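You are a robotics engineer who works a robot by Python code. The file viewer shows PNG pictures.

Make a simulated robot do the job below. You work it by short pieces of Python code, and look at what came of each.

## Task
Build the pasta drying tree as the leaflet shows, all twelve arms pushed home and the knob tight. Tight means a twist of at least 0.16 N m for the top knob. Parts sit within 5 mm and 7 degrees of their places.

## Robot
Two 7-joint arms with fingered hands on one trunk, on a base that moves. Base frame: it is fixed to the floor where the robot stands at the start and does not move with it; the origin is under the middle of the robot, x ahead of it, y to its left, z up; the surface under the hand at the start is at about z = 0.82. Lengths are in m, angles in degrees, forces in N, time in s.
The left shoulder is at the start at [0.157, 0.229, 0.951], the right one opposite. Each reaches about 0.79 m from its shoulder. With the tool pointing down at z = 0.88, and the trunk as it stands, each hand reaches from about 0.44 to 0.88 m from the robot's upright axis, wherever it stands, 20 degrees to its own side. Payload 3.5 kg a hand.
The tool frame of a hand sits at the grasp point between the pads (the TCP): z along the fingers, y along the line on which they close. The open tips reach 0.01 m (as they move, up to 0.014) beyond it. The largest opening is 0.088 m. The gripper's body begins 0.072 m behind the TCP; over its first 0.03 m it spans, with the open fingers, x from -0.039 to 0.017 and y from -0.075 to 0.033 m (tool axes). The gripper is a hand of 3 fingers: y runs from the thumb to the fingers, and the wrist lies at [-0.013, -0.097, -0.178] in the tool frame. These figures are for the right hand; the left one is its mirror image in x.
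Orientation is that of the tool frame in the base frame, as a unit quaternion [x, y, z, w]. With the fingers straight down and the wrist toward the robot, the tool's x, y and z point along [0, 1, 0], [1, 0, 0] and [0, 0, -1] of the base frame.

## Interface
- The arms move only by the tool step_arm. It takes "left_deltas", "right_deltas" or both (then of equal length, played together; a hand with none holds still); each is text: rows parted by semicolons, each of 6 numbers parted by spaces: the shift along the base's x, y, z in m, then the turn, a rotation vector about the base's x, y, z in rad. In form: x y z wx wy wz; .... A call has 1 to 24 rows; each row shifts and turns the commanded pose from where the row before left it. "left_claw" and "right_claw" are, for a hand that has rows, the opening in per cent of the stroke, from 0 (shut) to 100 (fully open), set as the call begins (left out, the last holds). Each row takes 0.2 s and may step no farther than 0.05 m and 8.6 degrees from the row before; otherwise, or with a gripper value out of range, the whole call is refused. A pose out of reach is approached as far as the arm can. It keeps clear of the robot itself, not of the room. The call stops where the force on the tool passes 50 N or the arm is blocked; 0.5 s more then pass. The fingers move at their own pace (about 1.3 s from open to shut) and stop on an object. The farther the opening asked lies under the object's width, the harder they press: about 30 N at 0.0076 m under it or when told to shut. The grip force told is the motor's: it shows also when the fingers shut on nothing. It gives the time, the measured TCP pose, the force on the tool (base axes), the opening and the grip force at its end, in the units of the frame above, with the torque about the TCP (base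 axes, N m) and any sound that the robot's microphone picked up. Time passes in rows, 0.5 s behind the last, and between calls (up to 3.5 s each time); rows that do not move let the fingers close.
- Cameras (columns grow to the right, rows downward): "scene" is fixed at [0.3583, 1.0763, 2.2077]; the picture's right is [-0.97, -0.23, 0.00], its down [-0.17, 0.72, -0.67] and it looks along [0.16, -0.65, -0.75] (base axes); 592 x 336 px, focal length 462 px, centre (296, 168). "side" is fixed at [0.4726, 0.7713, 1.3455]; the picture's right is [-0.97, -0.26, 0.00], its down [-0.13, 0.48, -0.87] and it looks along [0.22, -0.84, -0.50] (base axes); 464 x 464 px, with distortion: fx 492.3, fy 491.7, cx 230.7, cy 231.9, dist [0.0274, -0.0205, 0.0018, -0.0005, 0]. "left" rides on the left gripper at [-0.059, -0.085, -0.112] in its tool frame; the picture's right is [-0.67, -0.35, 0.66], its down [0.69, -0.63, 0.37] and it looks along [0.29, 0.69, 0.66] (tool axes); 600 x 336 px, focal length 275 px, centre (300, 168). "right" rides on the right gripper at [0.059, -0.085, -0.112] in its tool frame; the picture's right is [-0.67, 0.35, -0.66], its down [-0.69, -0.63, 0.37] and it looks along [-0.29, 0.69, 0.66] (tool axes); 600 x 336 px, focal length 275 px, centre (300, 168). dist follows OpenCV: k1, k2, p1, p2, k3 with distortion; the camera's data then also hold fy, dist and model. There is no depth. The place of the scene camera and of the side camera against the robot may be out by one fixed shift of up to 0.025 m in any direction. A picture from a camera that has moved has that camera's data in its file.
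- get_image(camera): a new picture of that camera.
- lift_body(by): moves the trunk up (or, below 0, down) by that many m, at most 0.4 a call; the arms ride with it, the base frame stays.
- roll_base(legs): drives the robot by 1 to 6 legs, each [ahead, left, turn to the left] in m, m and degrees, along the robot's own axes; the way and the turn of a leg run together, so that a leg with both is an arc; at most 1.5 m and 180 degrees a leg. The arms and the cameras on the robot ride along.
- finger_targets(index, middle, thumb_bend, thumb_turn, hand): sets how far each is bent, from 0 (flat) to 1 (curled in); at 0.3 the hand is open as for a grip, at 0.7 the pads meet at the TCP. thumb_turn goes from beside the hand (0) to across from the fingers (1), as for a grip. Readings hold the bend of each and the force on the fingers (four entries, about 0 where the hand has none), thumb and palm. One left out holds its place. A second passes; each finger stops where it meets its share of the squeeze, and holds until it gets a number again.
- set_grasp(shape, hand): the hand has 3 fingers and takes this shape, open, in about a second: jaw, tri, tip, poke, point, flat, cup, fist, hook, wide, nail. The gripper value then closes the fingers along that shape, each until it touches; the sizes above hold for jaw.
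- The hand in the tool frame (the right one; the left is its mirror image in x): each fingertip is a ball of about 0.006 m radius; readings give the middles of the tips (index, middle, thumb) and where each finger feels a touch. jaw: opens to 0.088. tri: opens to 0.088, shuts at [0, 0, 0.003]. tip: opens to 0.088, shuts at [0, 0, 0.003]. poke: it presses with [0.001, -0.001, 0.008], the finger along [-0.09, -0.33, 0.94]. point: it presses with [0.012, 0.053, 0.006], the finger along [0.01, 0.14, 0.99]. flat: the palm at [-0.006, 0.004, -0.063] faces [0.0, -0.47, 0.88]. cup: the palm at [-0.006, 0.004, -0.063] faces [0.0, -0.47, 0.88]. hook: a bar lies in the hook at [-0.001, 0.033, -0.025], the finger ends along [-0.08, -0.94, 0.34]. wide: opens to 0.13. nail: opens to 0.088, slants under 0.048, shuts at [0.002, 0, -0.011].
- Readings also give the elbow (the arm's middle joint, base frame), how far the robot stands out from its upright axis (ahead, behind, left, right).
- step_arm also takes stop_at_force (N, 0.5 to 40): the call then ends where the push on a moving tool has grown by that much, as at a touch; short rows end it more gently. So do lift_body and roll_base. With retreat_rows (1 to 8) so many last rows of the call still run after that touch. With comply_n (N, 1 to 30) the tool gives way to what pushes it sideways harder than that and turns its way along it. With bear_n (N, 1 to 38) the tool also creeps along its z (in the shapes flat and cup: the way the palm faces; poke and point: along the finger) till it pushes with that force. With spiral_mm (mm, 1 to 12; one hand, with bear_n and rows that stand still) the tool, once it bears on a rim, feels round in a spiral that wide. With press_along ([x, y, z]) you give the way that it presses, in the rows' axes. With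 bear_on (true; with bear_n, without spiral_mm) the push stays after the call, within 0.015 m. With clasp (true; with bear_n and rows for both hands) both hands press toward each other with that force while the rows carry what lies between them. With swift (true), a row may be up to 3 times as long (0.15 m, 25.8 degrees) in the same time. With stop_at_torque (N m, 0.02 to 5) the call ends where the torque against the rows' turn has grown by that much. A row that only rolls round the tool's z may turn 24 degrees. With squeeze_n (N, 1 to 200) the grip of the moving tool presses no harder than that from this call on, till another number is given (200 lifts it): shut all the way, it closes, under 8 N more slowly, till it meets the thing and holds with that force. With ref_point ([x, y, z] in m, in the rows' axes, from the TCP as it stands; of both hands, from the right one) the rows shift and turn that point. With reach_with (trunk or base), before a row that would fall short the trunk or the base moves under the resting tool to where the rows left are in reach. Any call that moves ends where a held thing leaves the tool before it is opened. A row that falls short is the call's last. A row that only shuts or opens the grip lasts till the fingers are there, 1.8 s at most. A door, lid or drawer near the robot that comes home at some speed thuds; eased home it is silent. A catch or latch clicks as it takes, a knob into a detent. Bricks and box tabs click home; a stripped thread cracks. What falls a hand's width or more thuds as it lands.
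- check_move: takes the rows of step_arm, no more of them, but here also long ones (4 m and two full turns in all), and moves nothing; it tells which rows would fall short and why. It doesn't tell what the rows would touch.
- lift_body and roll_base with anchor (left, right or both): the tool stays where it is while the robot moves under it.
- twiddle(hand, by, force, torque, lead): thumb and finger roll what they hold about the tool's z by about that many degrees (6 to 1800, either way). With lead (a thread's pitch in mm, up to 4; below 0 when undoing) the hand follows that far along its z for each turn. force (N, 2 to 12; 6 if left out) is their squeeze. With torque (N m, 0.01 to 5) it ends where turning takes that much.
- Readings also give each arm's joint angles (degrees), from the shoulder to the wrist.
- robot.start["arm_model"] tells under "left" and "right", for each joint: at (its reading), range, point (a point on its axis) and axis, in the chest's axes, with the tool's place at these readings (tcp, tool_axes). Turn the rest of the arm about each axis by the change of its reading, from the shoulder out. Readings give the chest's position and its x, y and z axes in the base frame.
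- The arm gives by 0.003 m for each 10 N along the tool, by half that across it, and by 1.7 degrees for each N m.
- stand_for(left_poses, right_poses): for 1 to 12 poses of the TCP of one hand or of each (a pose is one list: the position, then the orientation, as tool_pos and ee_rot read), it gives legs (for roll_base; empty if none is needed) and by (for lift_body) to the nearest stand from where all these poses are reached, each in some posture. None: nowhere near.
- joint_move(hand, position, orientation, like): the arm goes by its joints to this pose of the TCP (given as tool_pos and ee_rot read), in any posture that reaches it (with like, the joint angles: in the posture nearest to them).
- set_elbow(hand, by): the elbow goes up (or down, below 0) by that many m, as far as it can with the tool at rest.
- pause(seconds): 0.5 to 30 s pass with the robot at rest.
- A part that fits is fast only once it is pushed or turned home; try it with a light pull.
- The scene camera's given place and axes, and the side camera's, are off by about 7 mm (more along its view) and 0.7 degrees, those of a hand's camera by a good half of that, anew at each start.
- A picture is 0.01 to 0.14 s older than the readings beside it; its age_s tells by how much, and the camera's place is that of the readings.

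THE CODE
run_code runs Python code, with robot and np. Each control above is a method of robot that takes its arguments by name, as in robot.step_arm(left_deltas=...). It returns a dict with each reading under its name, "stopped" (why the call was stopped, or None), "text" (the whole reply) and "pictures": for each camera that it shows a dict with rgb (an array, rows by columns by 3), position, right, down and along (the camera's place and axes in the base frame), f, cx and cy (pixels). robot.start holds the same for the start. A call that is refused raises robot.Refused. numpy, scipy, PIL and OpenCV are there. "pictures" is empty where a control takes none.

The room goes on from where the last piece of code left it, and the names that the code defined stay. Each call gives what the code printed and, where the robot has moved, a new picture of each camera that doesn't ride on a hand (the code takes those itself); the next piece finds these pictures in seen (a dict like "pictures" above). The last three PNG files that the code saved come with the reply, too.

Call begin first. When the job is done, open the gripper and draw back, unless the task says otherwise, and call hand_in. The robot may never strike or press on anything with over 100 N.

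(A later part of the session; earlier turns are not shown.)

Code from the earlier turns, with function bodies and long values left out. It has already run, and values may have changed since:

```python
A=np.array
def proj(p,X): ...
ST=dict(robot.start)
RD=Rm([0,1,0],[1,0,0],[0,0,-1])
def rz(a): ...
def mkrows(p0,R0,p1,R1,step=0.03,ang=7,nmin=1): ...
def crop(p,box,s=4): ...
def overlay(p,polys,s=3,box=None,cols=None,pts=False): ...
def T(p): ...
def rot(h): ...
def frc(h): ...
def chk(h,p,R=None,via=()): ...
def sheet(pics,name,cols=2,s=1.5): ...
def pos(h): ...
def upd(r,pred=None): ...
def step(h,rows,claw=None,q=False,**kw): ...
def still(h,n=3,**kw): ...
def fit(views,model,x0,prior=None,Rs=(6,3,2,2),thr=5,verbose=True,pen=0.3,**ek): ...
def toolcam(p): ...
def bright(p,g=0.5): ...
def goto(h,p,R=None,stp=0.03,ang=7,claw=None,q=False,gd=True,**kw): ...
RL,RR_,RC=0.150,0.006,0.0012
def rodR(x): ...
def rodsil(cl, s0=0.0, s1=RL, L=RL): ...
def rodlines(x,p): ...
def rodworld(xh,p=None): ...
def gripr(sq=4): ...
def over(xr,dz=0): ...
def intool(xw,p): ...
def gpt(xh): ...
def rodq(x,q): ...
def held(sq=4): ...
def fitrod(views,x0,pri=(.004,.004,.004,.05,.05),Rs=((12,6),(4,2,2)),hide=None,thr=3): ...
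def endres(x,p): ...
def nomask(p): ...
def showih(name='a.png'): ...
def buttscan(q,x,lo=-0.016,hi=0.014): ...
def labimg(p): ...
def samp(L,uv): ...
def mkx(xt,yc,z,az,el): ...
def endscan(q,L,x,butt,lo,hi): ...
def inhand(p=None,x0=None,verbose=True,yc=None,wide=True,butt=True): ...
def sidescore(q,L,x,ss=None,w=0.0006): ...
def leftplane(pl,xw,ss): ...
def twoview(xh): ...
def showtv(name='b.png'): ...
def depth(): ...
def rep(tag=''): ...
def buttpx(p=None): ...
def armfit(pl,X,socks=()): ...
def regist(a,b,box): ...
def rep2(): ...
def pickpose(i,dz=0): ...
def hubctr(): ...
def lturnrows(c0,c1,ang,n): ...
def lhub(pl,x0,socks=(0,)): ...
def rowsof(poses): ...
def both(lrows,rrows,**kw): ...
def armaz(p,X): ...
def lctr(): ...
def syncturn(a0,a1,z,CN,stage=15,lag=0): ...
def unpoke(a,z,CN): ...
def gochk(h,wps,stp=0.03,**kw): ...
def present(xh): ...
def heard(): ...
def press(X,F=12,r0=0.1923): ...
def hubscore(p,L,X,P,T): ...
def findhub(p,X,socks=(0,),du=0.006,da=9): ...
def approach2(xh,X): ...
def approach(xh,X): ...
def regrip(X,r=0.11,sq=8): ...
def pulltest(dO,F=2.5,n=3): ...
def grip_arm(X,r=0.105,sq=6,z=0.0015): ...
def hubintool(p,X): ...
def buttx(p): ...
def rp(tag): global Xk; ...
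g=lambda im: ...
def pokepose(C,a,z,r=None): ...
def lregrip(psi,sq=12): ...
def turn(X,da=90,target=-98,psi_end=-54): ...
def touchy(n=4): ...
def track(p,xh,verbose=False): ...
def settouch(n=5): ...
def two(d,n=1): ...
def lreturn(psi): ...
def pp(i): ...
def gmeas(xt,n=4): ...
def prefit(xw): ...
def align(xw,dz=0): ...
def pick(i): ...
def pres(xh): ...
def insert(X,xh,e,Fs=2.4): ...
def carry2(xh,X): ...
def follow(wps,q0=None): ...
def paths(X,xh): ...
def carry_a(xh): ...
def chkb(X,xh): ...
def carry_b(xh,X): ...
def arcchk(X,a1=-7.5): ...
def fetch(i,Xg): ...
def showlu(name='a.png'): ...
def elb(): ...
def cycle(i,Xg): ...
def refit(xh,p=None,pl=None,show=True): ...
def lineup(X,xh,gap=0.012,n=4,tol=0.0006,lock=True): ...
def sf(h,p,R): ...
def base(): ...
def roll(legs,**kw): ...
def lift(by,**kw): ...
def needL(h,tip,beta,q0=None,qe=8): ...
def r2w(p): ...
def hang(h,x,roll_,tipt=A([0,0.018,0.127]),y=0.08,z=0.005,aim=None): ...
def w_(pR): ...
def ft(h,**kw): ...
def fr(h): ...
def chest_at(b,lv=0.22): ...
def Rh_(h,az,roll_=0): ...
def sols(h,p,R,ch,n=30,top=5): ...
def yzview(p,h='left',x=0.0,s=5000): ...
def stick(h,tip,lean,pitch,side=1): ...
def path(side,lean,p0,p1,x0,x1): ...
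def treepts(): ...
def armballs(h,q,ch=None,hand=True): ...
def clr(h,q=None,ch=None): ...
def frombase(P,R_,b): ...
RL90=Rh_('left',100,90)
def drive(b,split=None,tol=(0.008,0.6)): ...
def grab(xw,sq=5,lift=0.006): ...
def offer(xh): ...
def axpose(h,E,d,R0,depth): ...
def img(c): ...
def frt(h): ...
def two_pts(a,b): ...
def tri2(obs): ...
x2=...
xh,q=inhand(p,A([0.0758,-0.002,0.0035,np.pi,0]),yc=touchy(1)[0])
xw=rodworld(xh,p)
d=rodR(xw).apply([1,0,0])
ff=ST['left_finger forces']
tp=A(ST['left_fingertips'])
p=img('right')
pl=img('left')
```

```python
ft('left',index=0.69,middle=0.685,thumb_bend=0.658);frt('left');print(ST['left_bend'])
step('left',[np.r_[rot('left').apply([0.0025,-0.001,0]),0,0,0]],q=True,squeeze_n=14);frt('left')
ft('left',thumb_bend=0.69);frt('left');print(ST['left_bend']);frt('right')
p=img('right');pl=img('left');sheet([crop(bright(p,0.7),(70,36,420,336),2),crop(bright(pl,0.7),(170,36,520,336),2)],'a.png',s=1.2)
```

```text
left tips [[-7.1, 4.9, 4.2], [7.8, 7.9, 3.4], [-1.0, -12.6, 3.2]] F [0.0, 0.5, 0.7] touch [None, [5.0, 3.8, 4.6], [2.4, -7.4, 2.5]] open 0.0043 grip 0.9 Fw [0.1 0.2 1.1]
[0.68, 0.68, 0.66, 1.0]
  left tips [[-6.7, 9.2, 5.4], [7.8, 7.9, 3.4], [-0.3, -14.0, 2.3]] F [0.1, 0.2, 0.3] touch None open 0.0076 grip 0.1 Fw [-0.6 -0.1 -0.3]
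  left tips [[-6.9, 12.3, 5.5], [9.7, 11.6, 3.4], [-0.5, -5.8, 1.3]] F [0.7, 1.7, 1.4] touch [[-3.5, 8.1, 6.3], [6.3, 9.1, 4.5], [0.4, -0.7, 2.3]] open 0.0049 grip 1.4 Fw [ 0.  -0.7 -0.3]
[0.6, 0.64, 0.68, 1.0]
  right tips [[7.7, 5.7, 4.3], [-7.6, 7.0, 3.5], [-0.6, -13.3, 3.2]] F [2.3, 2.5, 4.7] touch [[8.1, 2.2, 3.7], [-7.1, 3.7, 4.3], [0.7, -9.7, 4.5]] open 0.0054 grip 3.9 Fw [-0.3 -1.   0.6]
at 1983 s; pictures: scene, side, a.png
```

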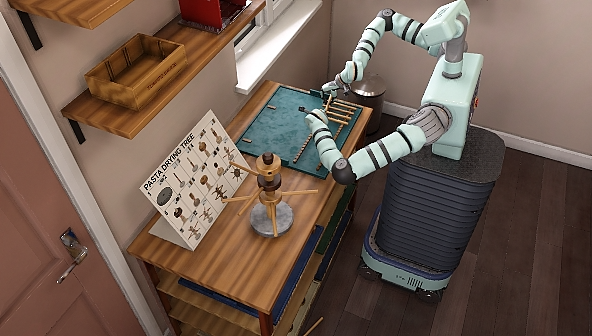

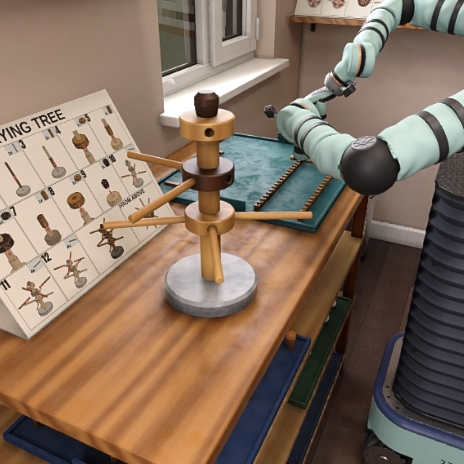

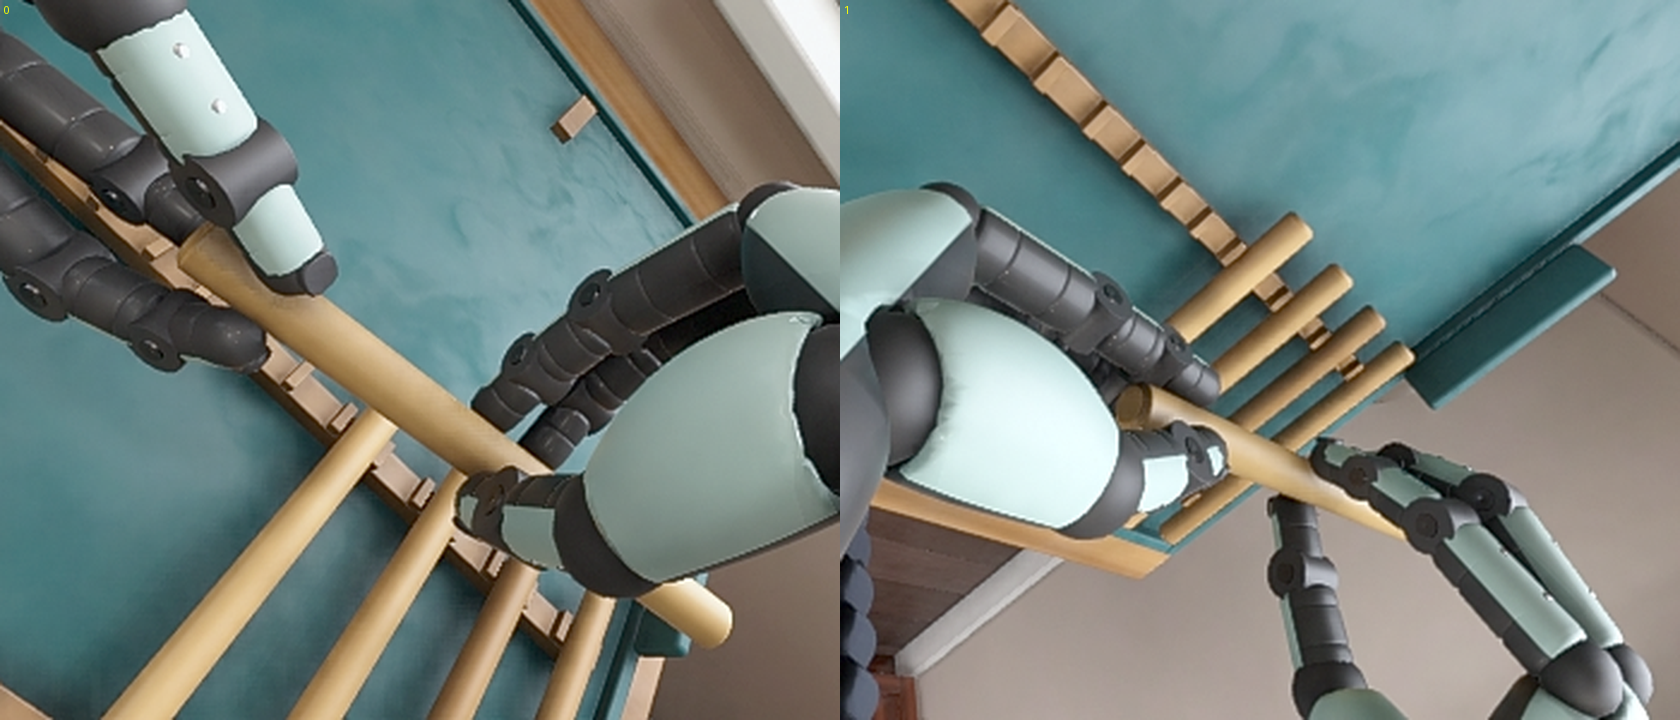

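```python
def asym(h):
    tp=A(ST[h+'_fingertips']);return 1000*(tp[0,1]-tp[1,1]),1000*abs(tp[0,0]-tp[1,0])
still('left',2,claw=0,squeeze_n=5,q=True);frt('left');print(asym('left'),ST['left_shape']);frt('right')
if abs(asym('left')[0])<2.5:
    still('left',2,claw=0,squeeze_n=9,q=True);frt('left');print(asym('left'))
p=img('right');pl=img('left');sheet([crop(bright(p,0.7),(70,36,420,336),2),crop(bright(pl,0.7),(170,36,520,336),2)],'a.png',s=1.2)
```

```text
left tips [[-8.2, 6.2, 4.7], [7.3, 9.9, 3.1], [-0.1, -7.6, 1.6]] F [3.8, 3.7, 3.9] touch [[-5.1, 4.7, 4.6], [4.7, 7.2, 3.0], [-0.6, -4.3, 2.0]] open 0.0032 grip 3.5 Fw [ 0.1 -0.1 -0.7]
(np.float64(-3.700000000000001), np.float64(15.5)) tri
  right tips [[7.7, 5.7, 4.3], [-7.6, 7.0, 3.5], [-0.6, -13.3, 3.2]] F [2.6, 2.2, 4.7] touch [[7.0, 2.3, 4.1], [-7.3, 3.7, 4.1], [0.3, -9.3, 3.8]] open 0.0054 grip 3.9 Fw [-0.3 -0.1  0.6]
at 1984 s; pictures: scene, side, a.png
```

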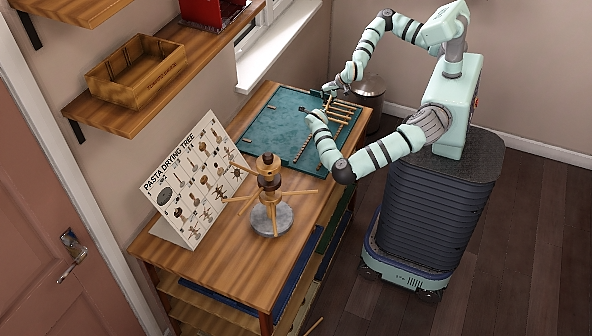

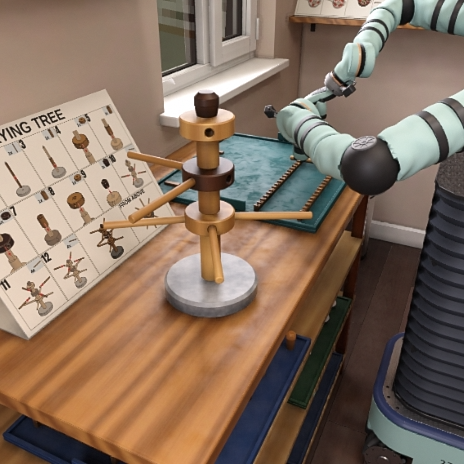

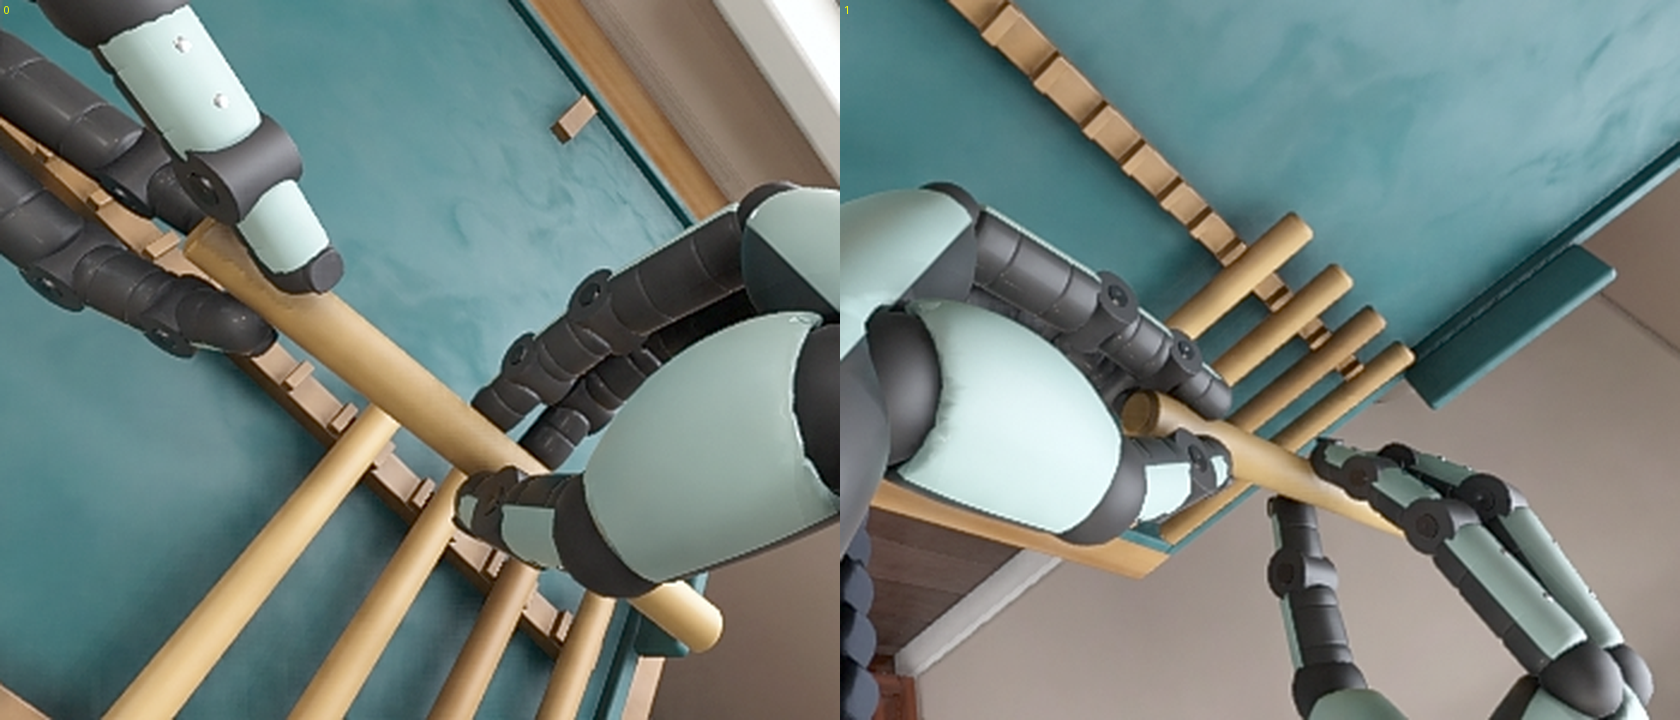

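```python
still('left',2,claw=0,squeeze_n=9,q=True);frt('left');print(asym('left'))
still('right',2,claw=45,q=True)
def stickpx(p,h,x0=None):
    return None
ims=[]
for k in range(5):
    frt('left');ims.append(crop(bright(img('left'),0.7),(270,170,440,300),3));a=asym('left')
    if abs(a[0])>6 or a[1]>17.5: break
    upd(robot.pause(seconds=3))
sheet(ims,'a.png',cols=3,s=1)
```

```text
left tips [[-8.6, 5.7, 4.0], [7.3, 9.9, 3.1], [-0.7, -6.4, 1.4]] F [4.4, 4.4, 6.1] touch [[-4.8, 4.6, 3.2], [5.0, 7.8, 3.9], [-0.8, -2.9, 1.8]] open 0.0025 grip 6.7 Fw [-0.1  0.5  0.9]
(np.float64(-4.2), np.float64(15.9))
  left tips [[-8.4, 6.0, 4.7], [7.3, 9.9, 3.1], [-1.9, -7.4, 1.9]] F [5.8, 6.3, 6.1] touch [[-5.3, 5.3, 5.2], [5.2, 8.3, 4.7], [-1.1, -2.3, 1.6]] open 0.0023 grip 6.4 Fw [0.3 0.8 0.4]
  left tips [[-8.4, 6.0, 4.7], [7.3, 9.9, 3.1], [-1.9, -7.4, 1.9]] F [4.6, 5.9, 5.9] touch [[-5.1, 4.2, 5.2], [4.8, 7.9, 3.8], [-0.6, -3.2, 2.1]] open 0.0016 grip 5.6 Fw [-0.4 -0.3 -0.3]
  left tips [[-8.4, 6.0, 4.7], [7.3, 9.9, 3.1], [-1.9, -7.4, 1.9]] F [4.7, 5.8, 5.9] touch [[-5.2, 3.5, 4.8], [5.2, 8.3, 3.5], [-0.4, -3.3, 2.3]] open 0.0016 grip 6.5 Fw [ 0.4 -0.   0.1]
  left tips [[-8.4, 6.0, 4.7], [7.3, 9.9, 3.1], [-1.9, -7.4, 1.9]] F [4.8, 5.8, 6.0] touch [[-5.4, 4.6, 5.3], [5.1, 7.9, 3.4], [-1.4, -2.9, 2.3]] open 0.0016 grip 6.4 Fw [ 0.3 -0.  -0.5]
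  left tips [[-8.4, 6.0, 4.7], [7.3, 9.9, 3.1], [-1.9, -7.4, 1.9]] F [4.6, 5.8, 5.9] touch [[-4.6, 4.2, 5.1], [4.7, 8.6, 4.0], [-1.1, -2.9, 1.3]] open 0.0016 grip 6.0 Fw [ 0.2 -0.2 -0.1]
at 2002 s; pictures: scene, side, a.png
```

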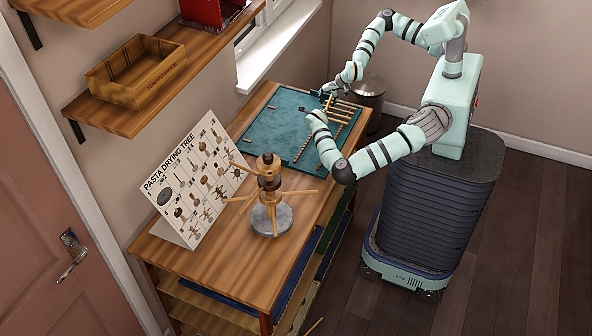

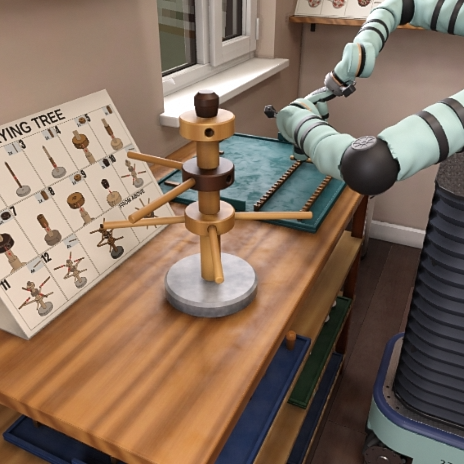

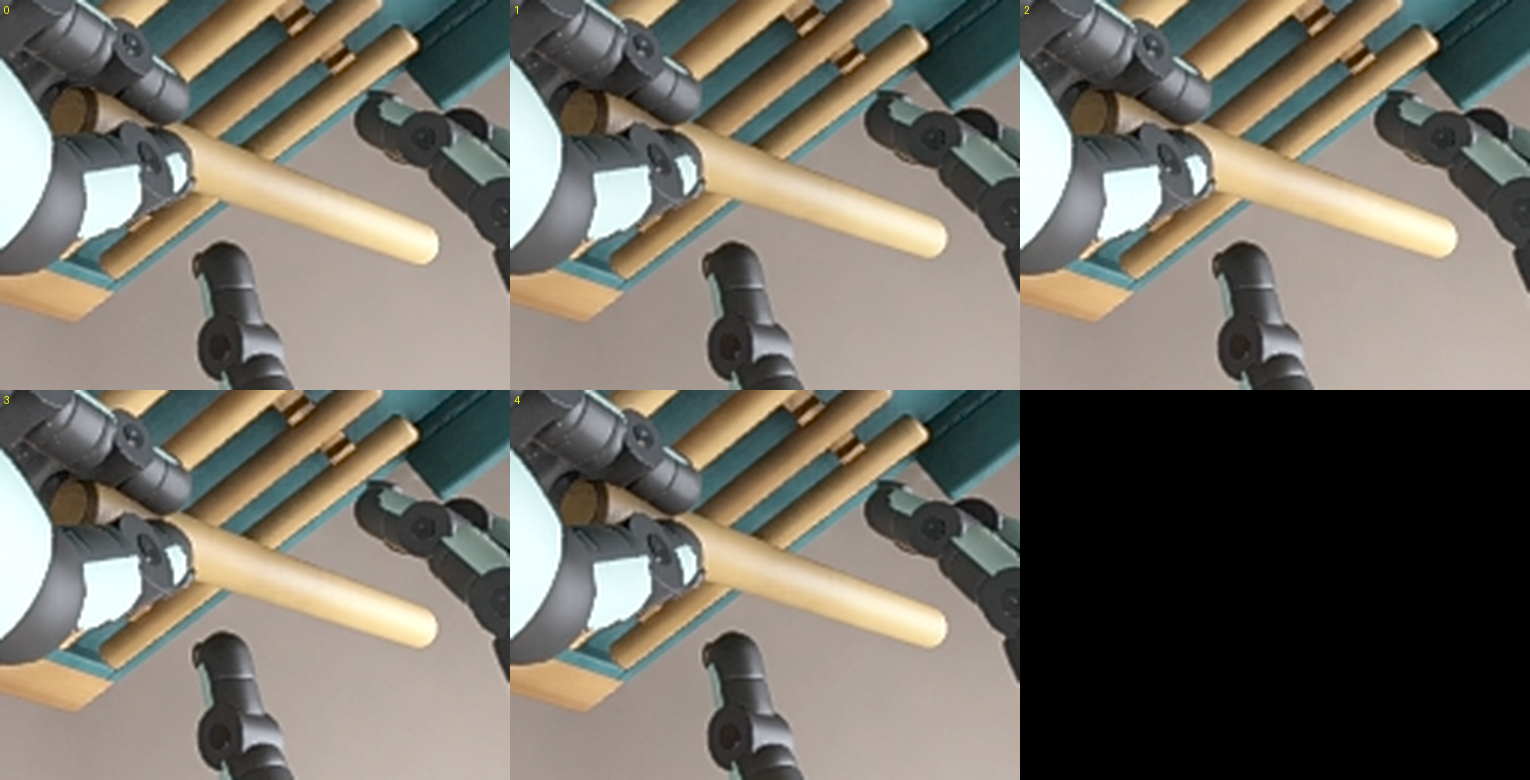

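```python
GC={'left':A([0.0,0.002,0.003]),'right':A([0,0.001,0.003])};SX={}
def stx(h,y):
    d=A([np.tan(np.radians(y[0])),np.tan(np.radians(y[1])),1]);d/=np.linalg.norm(d);return GC[h]-d*y[2]/1000,d
def stR(d): 
    a=np.cross([0,1,0],d);a/=np.linalg.norm(a);return np.stack([d,a,np.cross(d,a)],1)
def stsil(h,y,cam):
    b,d=stx(h,y);M=stR(d);P,T=rodsil(M.T@(cam-b));return b+P@M.T,T@M.T,P[:,0]
def stickfit(p,y0=None,rng_=8,hide_tip=False,fixs=True,verbose=True):
    h=p['cam'];q=toolcam(p);q.pop('mask',None);L=labimg(q);y0=A(SX.get(h,[0,0,14]) if y0 is None else y0,float);cam=q['position']
    def score(y):
        P,T,s=stsil(h,y,cam);k=s>0.045;P,T,s=P[k],T[k],s[k];u=proj(q,P);t=proj(q,P+1e-4*T)-u;t/=np.linalg.norm(t,axis=1)[:,None];n=np.c_[t[:,1],-t[:,0]]
        c=np.sqrt(np.linalg.norm(samp(L,u+1.2*n)-samp(L,u-1.2*n),axis=1).clip(0,40));e=s>RL-0.002;return c[~e].mean()+0.6*c[e].mean()
    g=np.arange(-rng_,rng_+0.01,0.6);sc,a,b=max((score(y0+[a,b,0]),a,b) for a in g for b in g);y=y0+[a,b,0]
    P,T,s=stsil(h,y,cam);k=np.r_[np.where(s>0.045)[0],np.where(s>RL-0.002)[0],np.where(s>RL-0.002)[0]]
    b0,d0=stx(h,y);M0=stR(d0);Pl,Tl=(P[k]-b0)@M0,T[k]@M0
    def m(z,p_):
        b,d=stx(h,[*z,y[2]]);M=stR(d);return b+Pl@M.T,Tl@M.T
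    y[:2]=fit([q],m,y[:2],prior=[3,3],Rs=(2,1.5),verbose=False,thr=2);SX[h]=y
    b,d=stx(h,y);tip=b+d*RL
    if verbose: print('  stick',h,'tilt x,y %.1f %.1f'%tuple(y[:2]),'tip',(tip*1000).round(1),'score %.1f'%sc)
    return y,tip
def stickworld(h,p=None,y=None):
    P0,R0_=p['tool'][h] if p is not None else (pos(h),rot(h));b,d=stx(h,SX[h] if y is None else y);return two_pts(P0+R0_.apply(b),P0+R0_.apply(b+d*RL))
pl=img('left');p=img('right');stickfit(pl,[0,0,15])
xs=stickworld('left',pl)
sheet([overlay(bright(pl,0.7),rodlines(xs,pl),5,box=(270,170,440,300),cols=['red']),overlay(bright(p,0.7),rodlines(xs,p),2,box=(70,0,470,336),cols=['red'])],'a.png',s=1)
```

```text
  stick left tilt x,y -1.6 1.1 tip [ -3.7   4.5 137.9] score 8.4
at 2002 s; pictures: a.png
```

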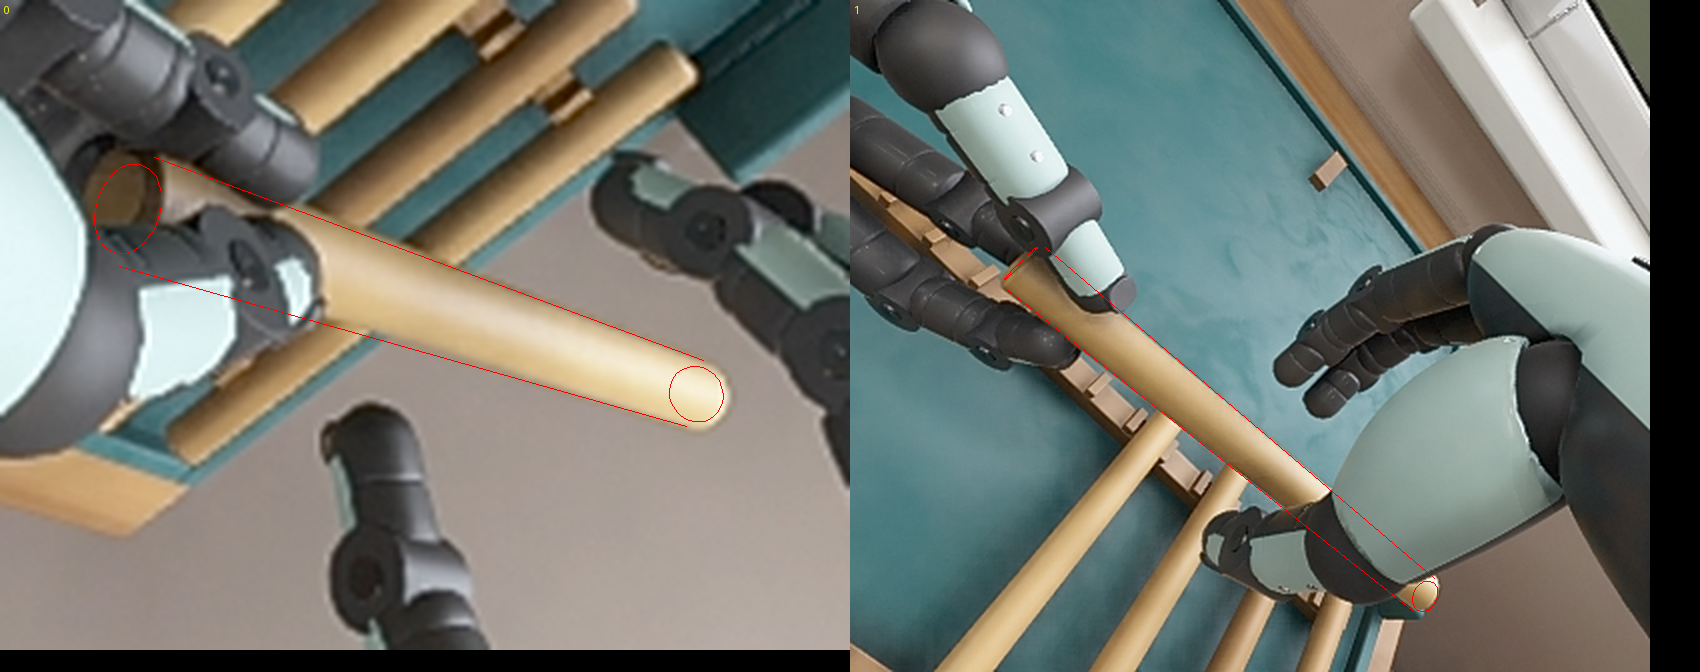

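```python
goto('right',pos('right')+[0,0,0.035],q=True);still('right',2,claw=0,squeeze_n=3,q=True)
d=rodR(xs).apply([1,0,0]);Tp=xs[:3]+d*(RL-0.016);R_=rz(np.degrees(xs[3])+90)*RD
goto('right',Tp+[0,0,0.017]-R_.apply([0,-0.001,0]),R_,q=True);frt('right');P0=pos('right').copy()
for k in range(7):
    step('right',[[0,0,-0.003,0,0,0]]*2+[np.zeros(6)]*2,q=True)
    F=[]
    for j in range(2): upd(robot.pause(seconds=0.5));F.append([ST['right_finger forces'][i] for i in(0,1,4)])
    y,tip=stickfit(img('left'),rng_=5,verbose=False);print('down %.0f'%(1000*(P0[2]-pos('right')[2])),'right fingers',np.mean(F,0).round(2),'tilt',y[:2].round(1),'asym',np.round(asym('left'),1),[ST['left_finger forces'][i] for i in(0,1,4)])
    if abs(asym('left')[0])>6.5 or asym('left')[1]>17.5: break
pl=img('left');I1=overlay(bright(pl,0.7),rodlines(stickworld('left',pl),pl),4,box=(270,120,490,300),cols=['red'])
goto('right',P0+[0,0,0.005],stp=0.008,q=True);pl=img('left');stickfit(pl,[0,6,15],rng_=10);frt('left')
sheet([I1,overlay(bright(pl,0.7),rodlines(stickworld('left',pl),pl),4,box=(270,120,490,300),cols=['red'])],'a.png',s=1)
```

```text
right tips [[7.9, 1.8, 3.3], [-7.1, 2.0, 2.7], [-0.3, -5.8, 2.8]] F [0.1, 0.0, 0.0] touch None open 0.0001 grip 2.8 Fw [-0.2  0.1  0.7]
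down 6 right fingers [0.05 0.   0.  ] tilt [-0.9  4.1] asym [-6.8 16. ] [4.5, 6.1, 5.8]
  stick left tilt x,y -1.6 1.5 tip [ -3.8   5.5 137.9] score 8.5
  left tips [[-8.6, 4.3, 3.9], [7.4, 11.1, 2.9], [-1.9, -7.4, 1.9]] F [4.7, 5.7, 5.9] touch [[-4.3, 4.0, 4.3], [4.9, 8.4, 4.2], [0.2, -2.9, 1.9]] open 0.0015 grip 6.5 Fw [-0.8 -0.2 -0.8]
at 2009 s; pictures: scene, side, a.png
```

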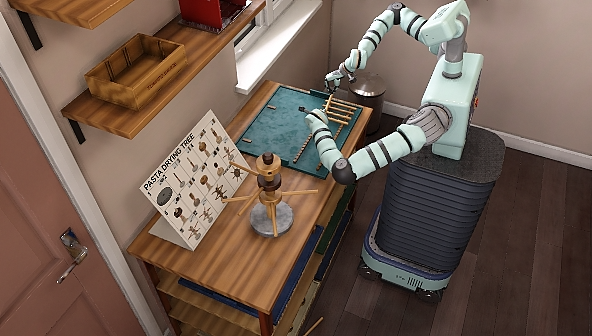

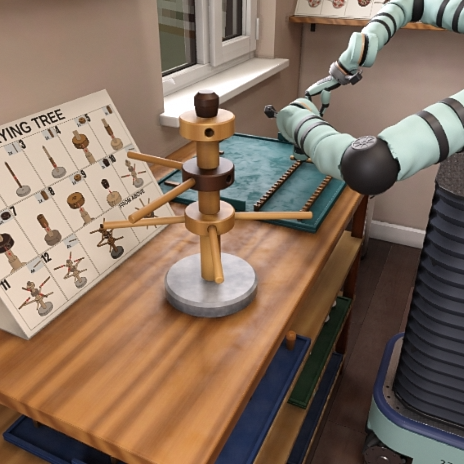

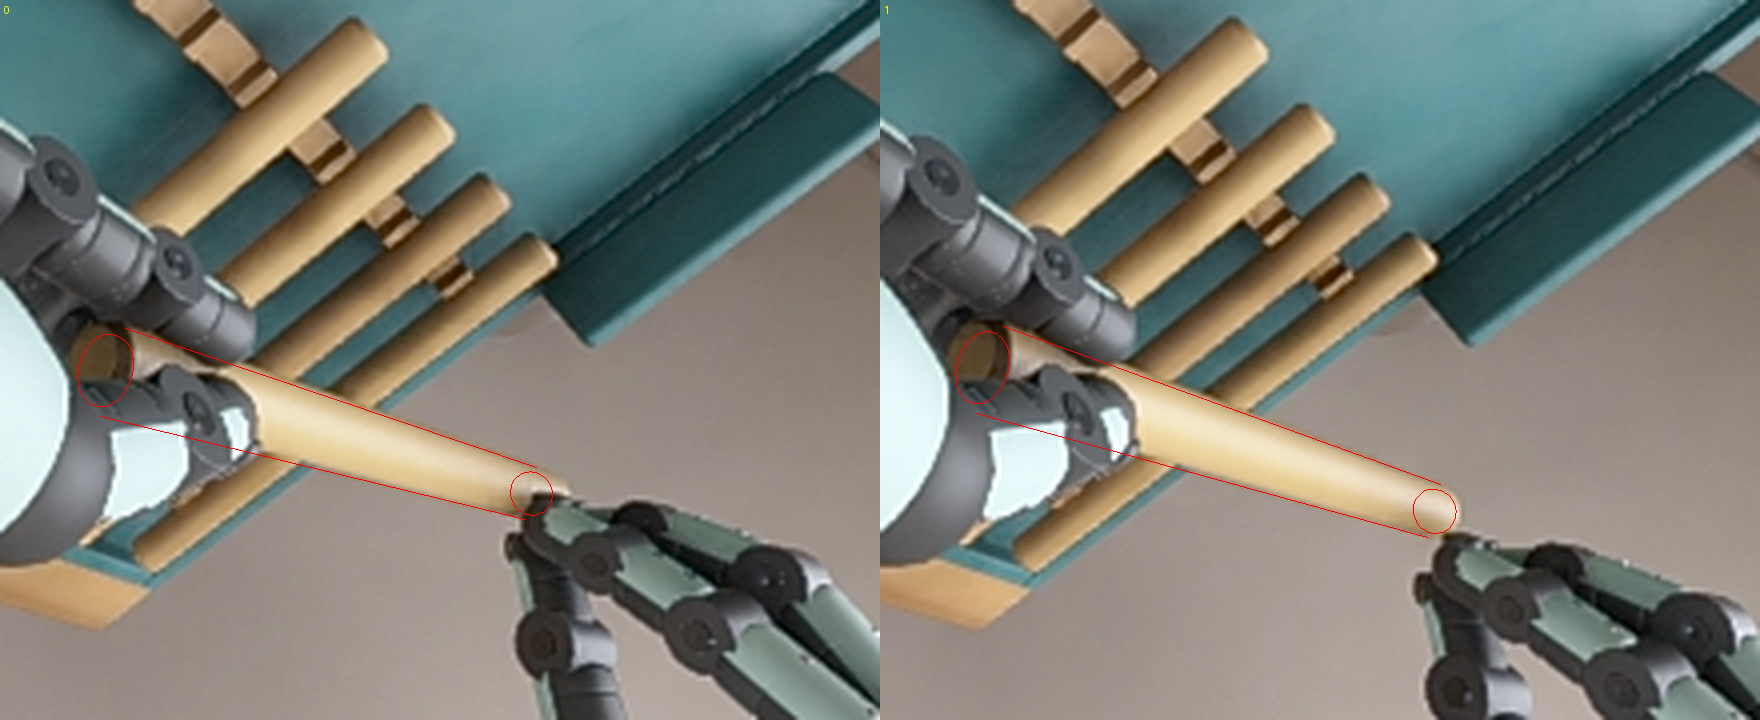

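```python
def tstate(h,n=2,o=None):
    T=[];F=[]
    for j in range(n):
        if j or n==1 and False: upd(robot.pause(seconds=0.5))
        t=ST[h+'_touch']
        if all(a is not None for a in t): T.append(t)
        if o: F.append([ST[o+'_finger forces'][i] for i in(0,1,4)])
    return (np.mean(A(T,float),0)*1000 if T else None),(np.mean(F,0) if o else None)
goto('right',P0,q=True)
for k in range(6):
    step('right',[[0,0,-0.0035,0,0,0]]*2+[np.zeros(6)]*2,q=True)
    t,F=tstate('left',4,'right')
    y,tip=stickfit(img('left'),SX['left']+[0,3,0],rng_=4,verbose=False);print('down %.0f'%(1000*(P0[2]-pos('right')[2])),'right fingers',F.round(2),'tilt',y[:2].round(1),'touch',t.round(1).tolist(),[ST['left_finger forces'][i] for i in(0,1,4)],'Fz',frc('left')[2].round(2),frc('right')[2].round(2))
    if abs(t[0,1]-t[1,1])>6.5: break
pl=img('left');I1=overlay(bright(pl,0.7),rodlines(stickworld('left',pl),pl),4,box=(270,120,490,300),cols=['red'])
goto('right',P0+[0,0,0.005],stp=0.008,q=True);pl=img('left');stickfit(pl,[0,6,15],rng_=10);frt('left')
sheet([I1,overlay(bright(pl,0.7),rodlines(stickworld('left',pl),pl),4,box=(270,120,490,300),cols=['red'])],'a.png',s=1)
```

```text
down 7 right fingers [0.02 0.02 0.02] tilt [-0.5  5. ] touch [[-5.0, 4.0, 5.1], [4.6, 8.3, 4.7], [0.3, -3.0, 1.9]] [4.4, 5.9, 5.8] Fz 0.5 0.1
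down 14 right fingers [0.02 0.02 0.1 ] tilt [0.  8.2] touch [[-4.6, 4.3, 4.7], [4.8, 8.0, 5.0], [-0.0, -2.8, 2.2]] [4.3, 6.2, 5.8] Fz -0.8 0.2
down 21 right fingers [0.02 0.02 0.02] tilt [-0.2 11.2] touch [[-5.2, 4.0, 5.0], [4.0, 7.7, 5.9], [-0.0, -3.1, 1.0]] [4.1, 6.9, 6.2] Fz -0.4 0.0
down 28 right fingers [0. 0. 0.] tilt [ 0.2 14.5] touch [[-5.0, 3.5, 4.9], [4.4, 8.1, 5.6], [-1.1, -3.1, 1.0]] [4.1, 6.4, 5.9] Fz -0.7 -0.2
down 35 right fingers [0.02 0.08 0.  ] tilt [-0.8 17.1] touch [[-4.0, 3.4, 2.5], [6.3, 9.0, 5.9], [-0.2, -2.6, 1.0]] [3.9, 9.3, 8.5] Fz 0.5 1.3
down 42 right fingers [0.   0.05 0.  ] tilt [-1.4 19.9] touch [[-4.4, 3.4, 2.0], [5.9, 9.8, 7.0], [0.1, -1.9, 1.0]] [4.0, 10.1, 8.9] Fz -0.8 1.5
  stick left tilt x,y -7.8 7.5 tip [-18.1  19.5 135.6] score 8.6
  left tips [[-7.5, 2.2, 4.0], [8.9, 11.9, 4.4], [-1.5, -3.6, 0.9]] F [3.6, 7.6, 7.5] touch [[-4.3, 3.1, 4.3], [6.1, 10.3, 4.5], [0.9, -0.2, 1.4]] open 0.0015 grip 8.8 Fw [-0.9  0.6 -0.3]
at 2031 s; pictures: scene, side, a.png
```

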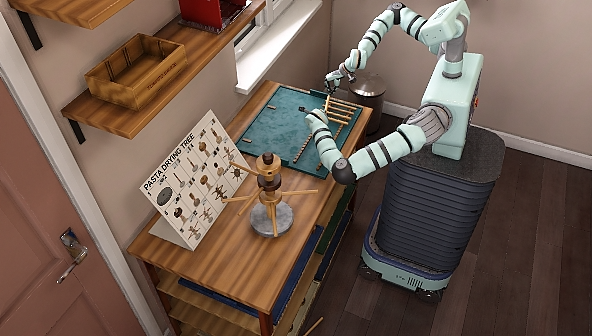

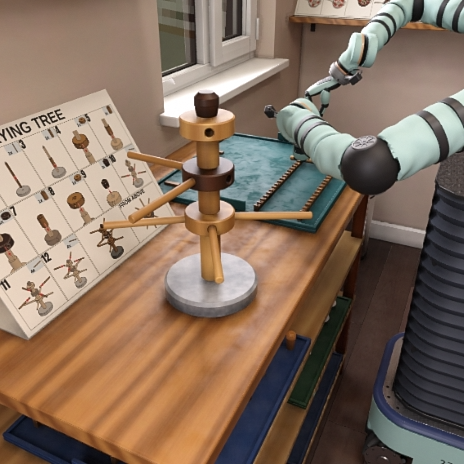

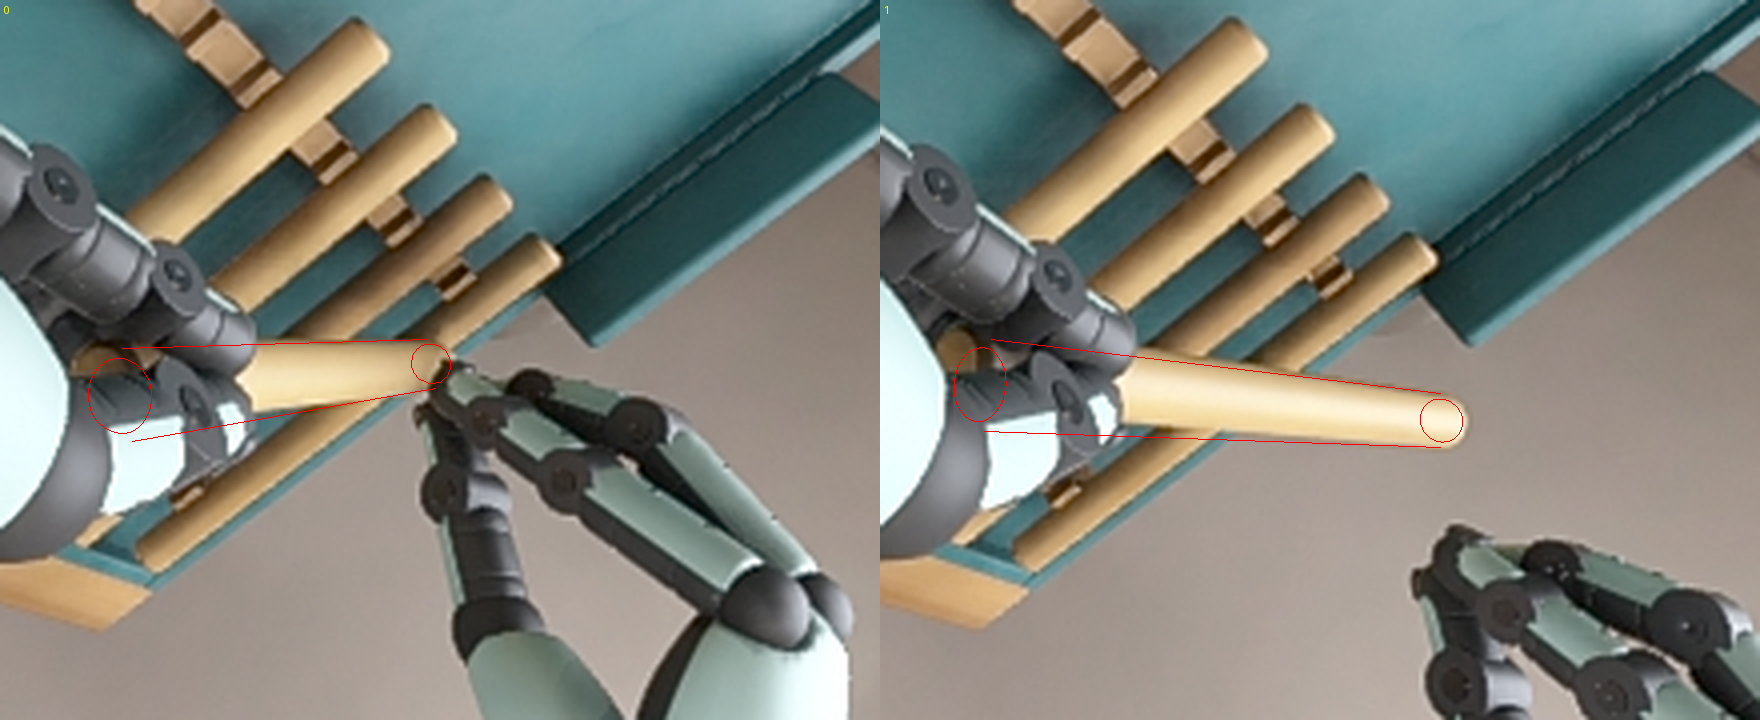

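```python
GC['left']=A([0.0012,0.0045,0.003]);pl=img('left');stickfit(pl);xs=stickworld('left',pl);d=rodR(xs).apply([1,0,0]);E=xs[:3]+d*RL;print(E,d)
for ro in(0,45,90):
    R0=Rh_('right',np.degrees(xs[3]),ro);P,R_=axpose('right',E,-d,R0,-0.04);P2,_=axpose('right',E,-d,R0,0.015)
    print(ro,P.round(3));sols('right',P,R_,None,n=20,top=3)
    print('   ',chk('right',P2,R_,via=[(pos('right')+[0,-0.06,0.05],rot('right')),(P+[0,-0.03,0.05],R_),(P,R_)])[:200])
print(ST['right_joint angles'])
```

```text
stick left tilt x,y -11.5 2.9 tip [-25.7  11.3 135.1] score 8.7
[ 0.7039 -0.443   0.9055] [ 0.3027 -0.9506 -0.069 ]
0 [ 0.717 -0.484  0.902]
   51 [ 60.  51. -79.  65.   8.  62. 121.] [ 0.45 -0.77  1.03]
   33 [  77.   49. -114.   65.   35.   75.  102.] [ 0.49 -0.75  1.09]
   21 [ 35.  25.  -8.  64. 143. -76.  21.] [ 0.39 -0.7   0.91]
    every row is in reach
45 [ 0.717 -0.484  0.902]
   28 [  88.   54. -119.   72. -133.  -58.   15.] [ 0.5  -0.75  1.14]
   22 [  46.   45.  -37.   71.  -74.   69. -150.] [ 0.43 -0.77  0.99]
   20 [  39.   25.   -3.   71. -117.   96. -152.] [ 0.41 -0.7   0.92]
    every row is in reach
90 [ 0.717 -0.484  0.902]
   44 [  63.   41.  -48.   52.  -90.  104. -128.] [ 0.48 -0.73  1.03]
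   34 [  55.   29.  -15.   52. -130.  125. -135.] [ 0.47 -0.69  0.99]
   21 [  57.   34.  -27.   52.  143. -116.  127.] [ 0.48 -0.71  1.  ]
    every row is in reach
[98.2, 52.2, -91.1, 113.6, 75.0, -77.6, 109.5]
at 2037 s; pictures: scene, side
```

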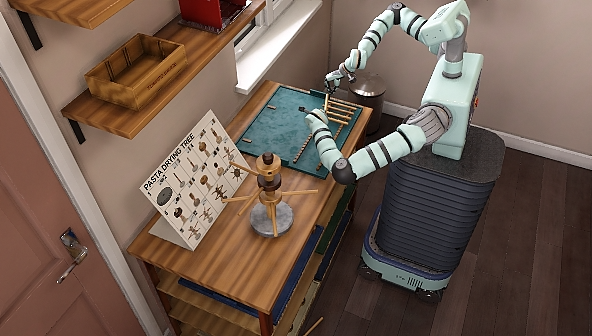

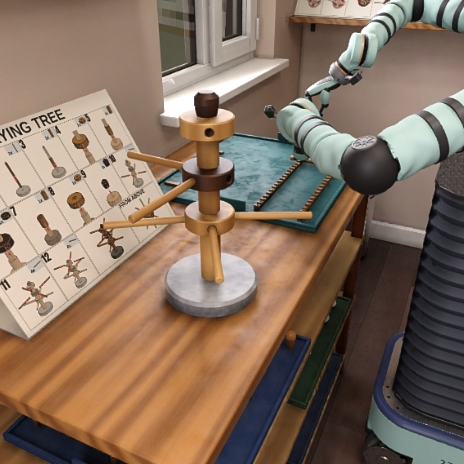

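```python
frt('left');p=img('right');pl=img('left');stickfit(pl);xs=stickworld('left',pl)
sheet([overlay(bright(pl,0.7),rodlines(xs,pl),4,box=(270,120,490,300),cols=['red']),overlay(bright(p,0.7),rodlines(xs,p),2,box=(0,0,440,336),cols=['red'])],'a.png',s=1)
```

```text
left tips [[-7.5, 2.2, 4.0], [8.9, 11.9, 4.4], [-1.5, -3.6, 0.9]] F [3.6, 7.6, 7.5] touch [[-4.3, 3.1, 4.3], [6.1, 10.3, 4.5], [0.9, -0.2, 1.4]] open 0.0015 grip 8.8 Fw [-0.9  0.6 -0.3]
  stick left tilt x,y -11.1 3.5 tip [-24.8  12.5 135.2] score 8.6
at 2040 s; pictures: a.png
```

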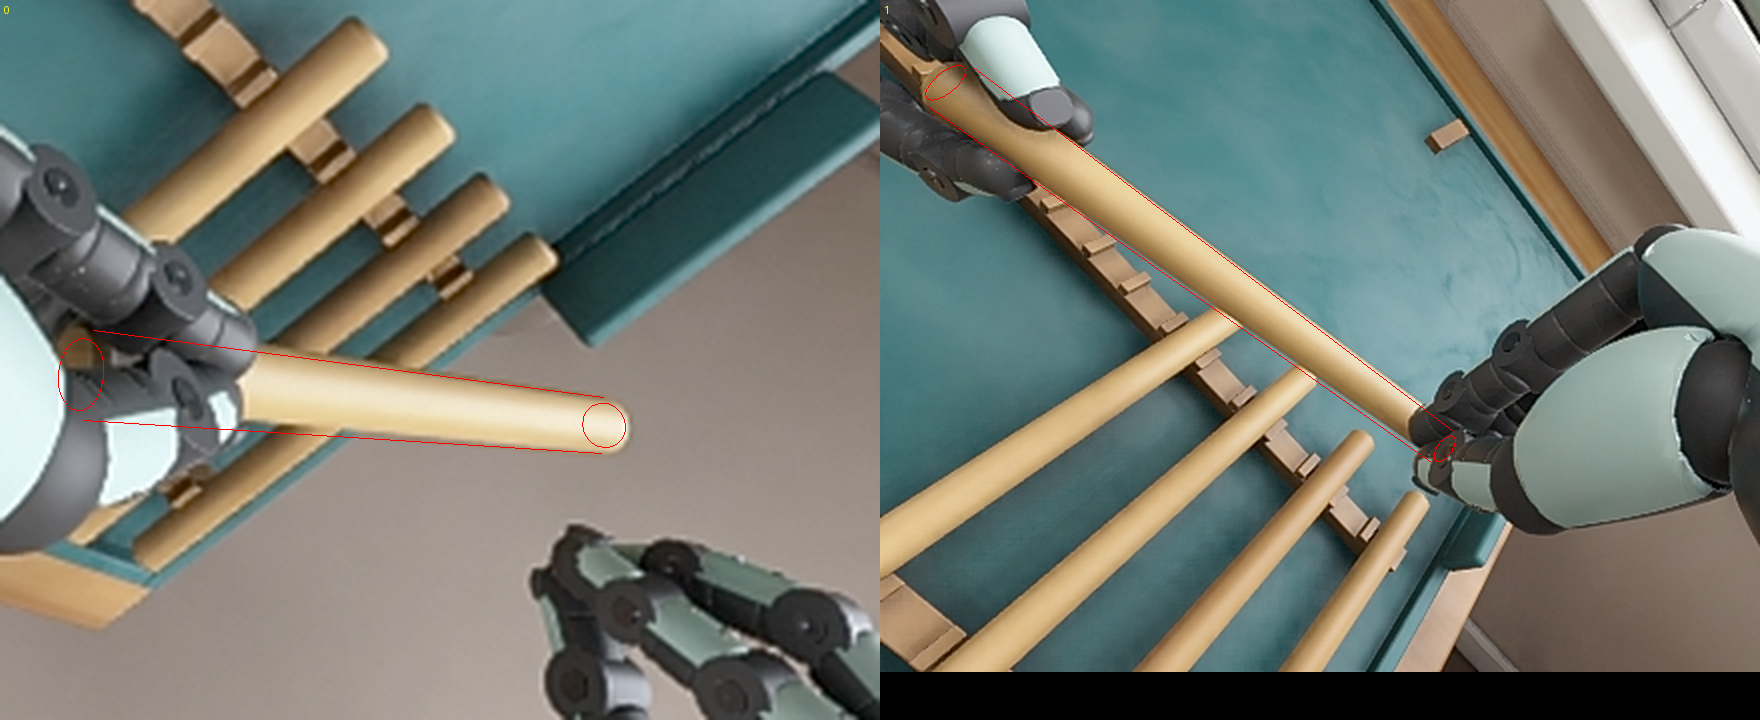

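```python
def fitboth(x0,hide=(0.0,0.03)):
    p=img('right');pl=img('left');stickfit(pl,verbose=False,rng_=6);x=fitrod([p,pl],stickworld('left',pl),hide=hide,Rs=((4,3),(2,2)));return x,p,pl
p_,R_=over(xs,0.02);rows=mkrows(pos('right'),rot('right'),p_,R_,0.02,6);both([np.zeros(6)]*len(rows),rows,right_claw=30,left_claw=0,squeeze_n=6);frt('left')
x2,p,pl=fitboth(xs)
for k in range(4):
    p_,R_=over(x2,0);p_=p_+R_.apply([0,0,0.0009]);step('right',mkrows(pos('right'),rot('right'),p_,R_,0.008,4),q=True)
    x2,p,pl=fitboth(x2);xt=intool(x2,p);print('in right',gpt(xt)*1000,xt,SX['left']);frt('left')
    if abs(gpt(xt)[2]-0.0034)<0.001 and abs(gpt(xt)[1])<0.002: gripr(4);frt('right');frt('left');break
p=img('right');pl=img('left')
sheet([overlay(bright(p,0.7),rodlines(x2,p),3,box=(120,86,420,336),cols=['red']),overlay(bright(pl,0.7),rodlines(x2,pl),3,box=(220,86,520,336),cols=['red'])],'a.png',s=1)
```

```text
left tips [[-8.1, 2.7, 3.4], [8.2, 12.8, 3.7], [-0.6, -4.6, 2.0]] F [6.8, 9.5, 6.1] touch [[-4.9, 2.6, 3.7], [5.4, 10.4, 3.9], [-0.8, -1.6, 2.1]] open 0.0001 grip 6.0 Fw [-0.2  0.2  0.2]
in right [ 0.     -4.8432  7.8861] [ 0.0713 -0.0006  0.0036  3.201   0.0601] [-4.1774 12.0103 15.    ]
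  left tips [[-8.1, 2.7, 3.4], [8.2, 12.8, 3.7], [-0.6, -4.6, 2.0]] F [6.9, 9.4, 6.1] touch [[-3.8, 3.1, 3.9], [5.3, 10.0, 3.5], [-1.0, -0.7, 2.1]] open 0.0001 grip 5.9 Fw [ 0.4  0.2 -0.1]
in right [ 0.     -2.0345  4.4659] [ 0.0628 -0.0004  0.0034  3.1684  0.0173] [-3.7441 12.3578 15.    ]
  left tips [[-8.1, 2.7, 3.4], [8.2, 12.8, 3.7], [-0.6, -4.6, 2.0]] F [6.9, 9.5, 6.2] touch [[-3.9, 2.6, 4.4], [5.3, 10.4, 3.5], [-0.5, -1.2, 1.7]] open 0.0001 grip 5.9 Fw [ 0.2 -0.4 -0.7]
in right [0.     0.645  2.8247] [ 0.0933 -0.002   0.0059  3.1131 -0.0332] [-4.0147 12.4098 15.    ]
  left tips [[-8.1, 2.7, 3.4], [8.2, 12.8, 3.7], [-0.6, -4.6, 2.0]] F [6.8, 9.4, 6.1] touch [[-4.1, 2.3, 4.2], [5.2, 9.9, 3.7], [-0.9, -0.5, 2.5]] open 0.0001 grip 6.1 Fw [0.  0.4 0.4]
  right tips [[8.3, 5.6, 2.8], [-7.2, 2.6, 3.1], [0.3, -3.0, 1.8]] F [2.1, 0.0, 0.1] touch [[8.8, 7.8, -10.0], None, None] open 0.0003 grip 4.0 Fw [0.8 0.2 0.2]
  left tips [[-6.8, -0.9, 3.4], [8.4, 10.7, 4.3], [-1.7, -5.9, 2.0]] F [0.4, 4.5, 5.8] touch [[-3.0, 3.0, -10.5], [6.2, 8.6, 4.6], [-1.6, -2.3, 2.5]] open 0.0016 grip 5.5 Fw [-0.4 -0.6 -0.2]
at 2048 s; pictures: scene, side, a.png
```

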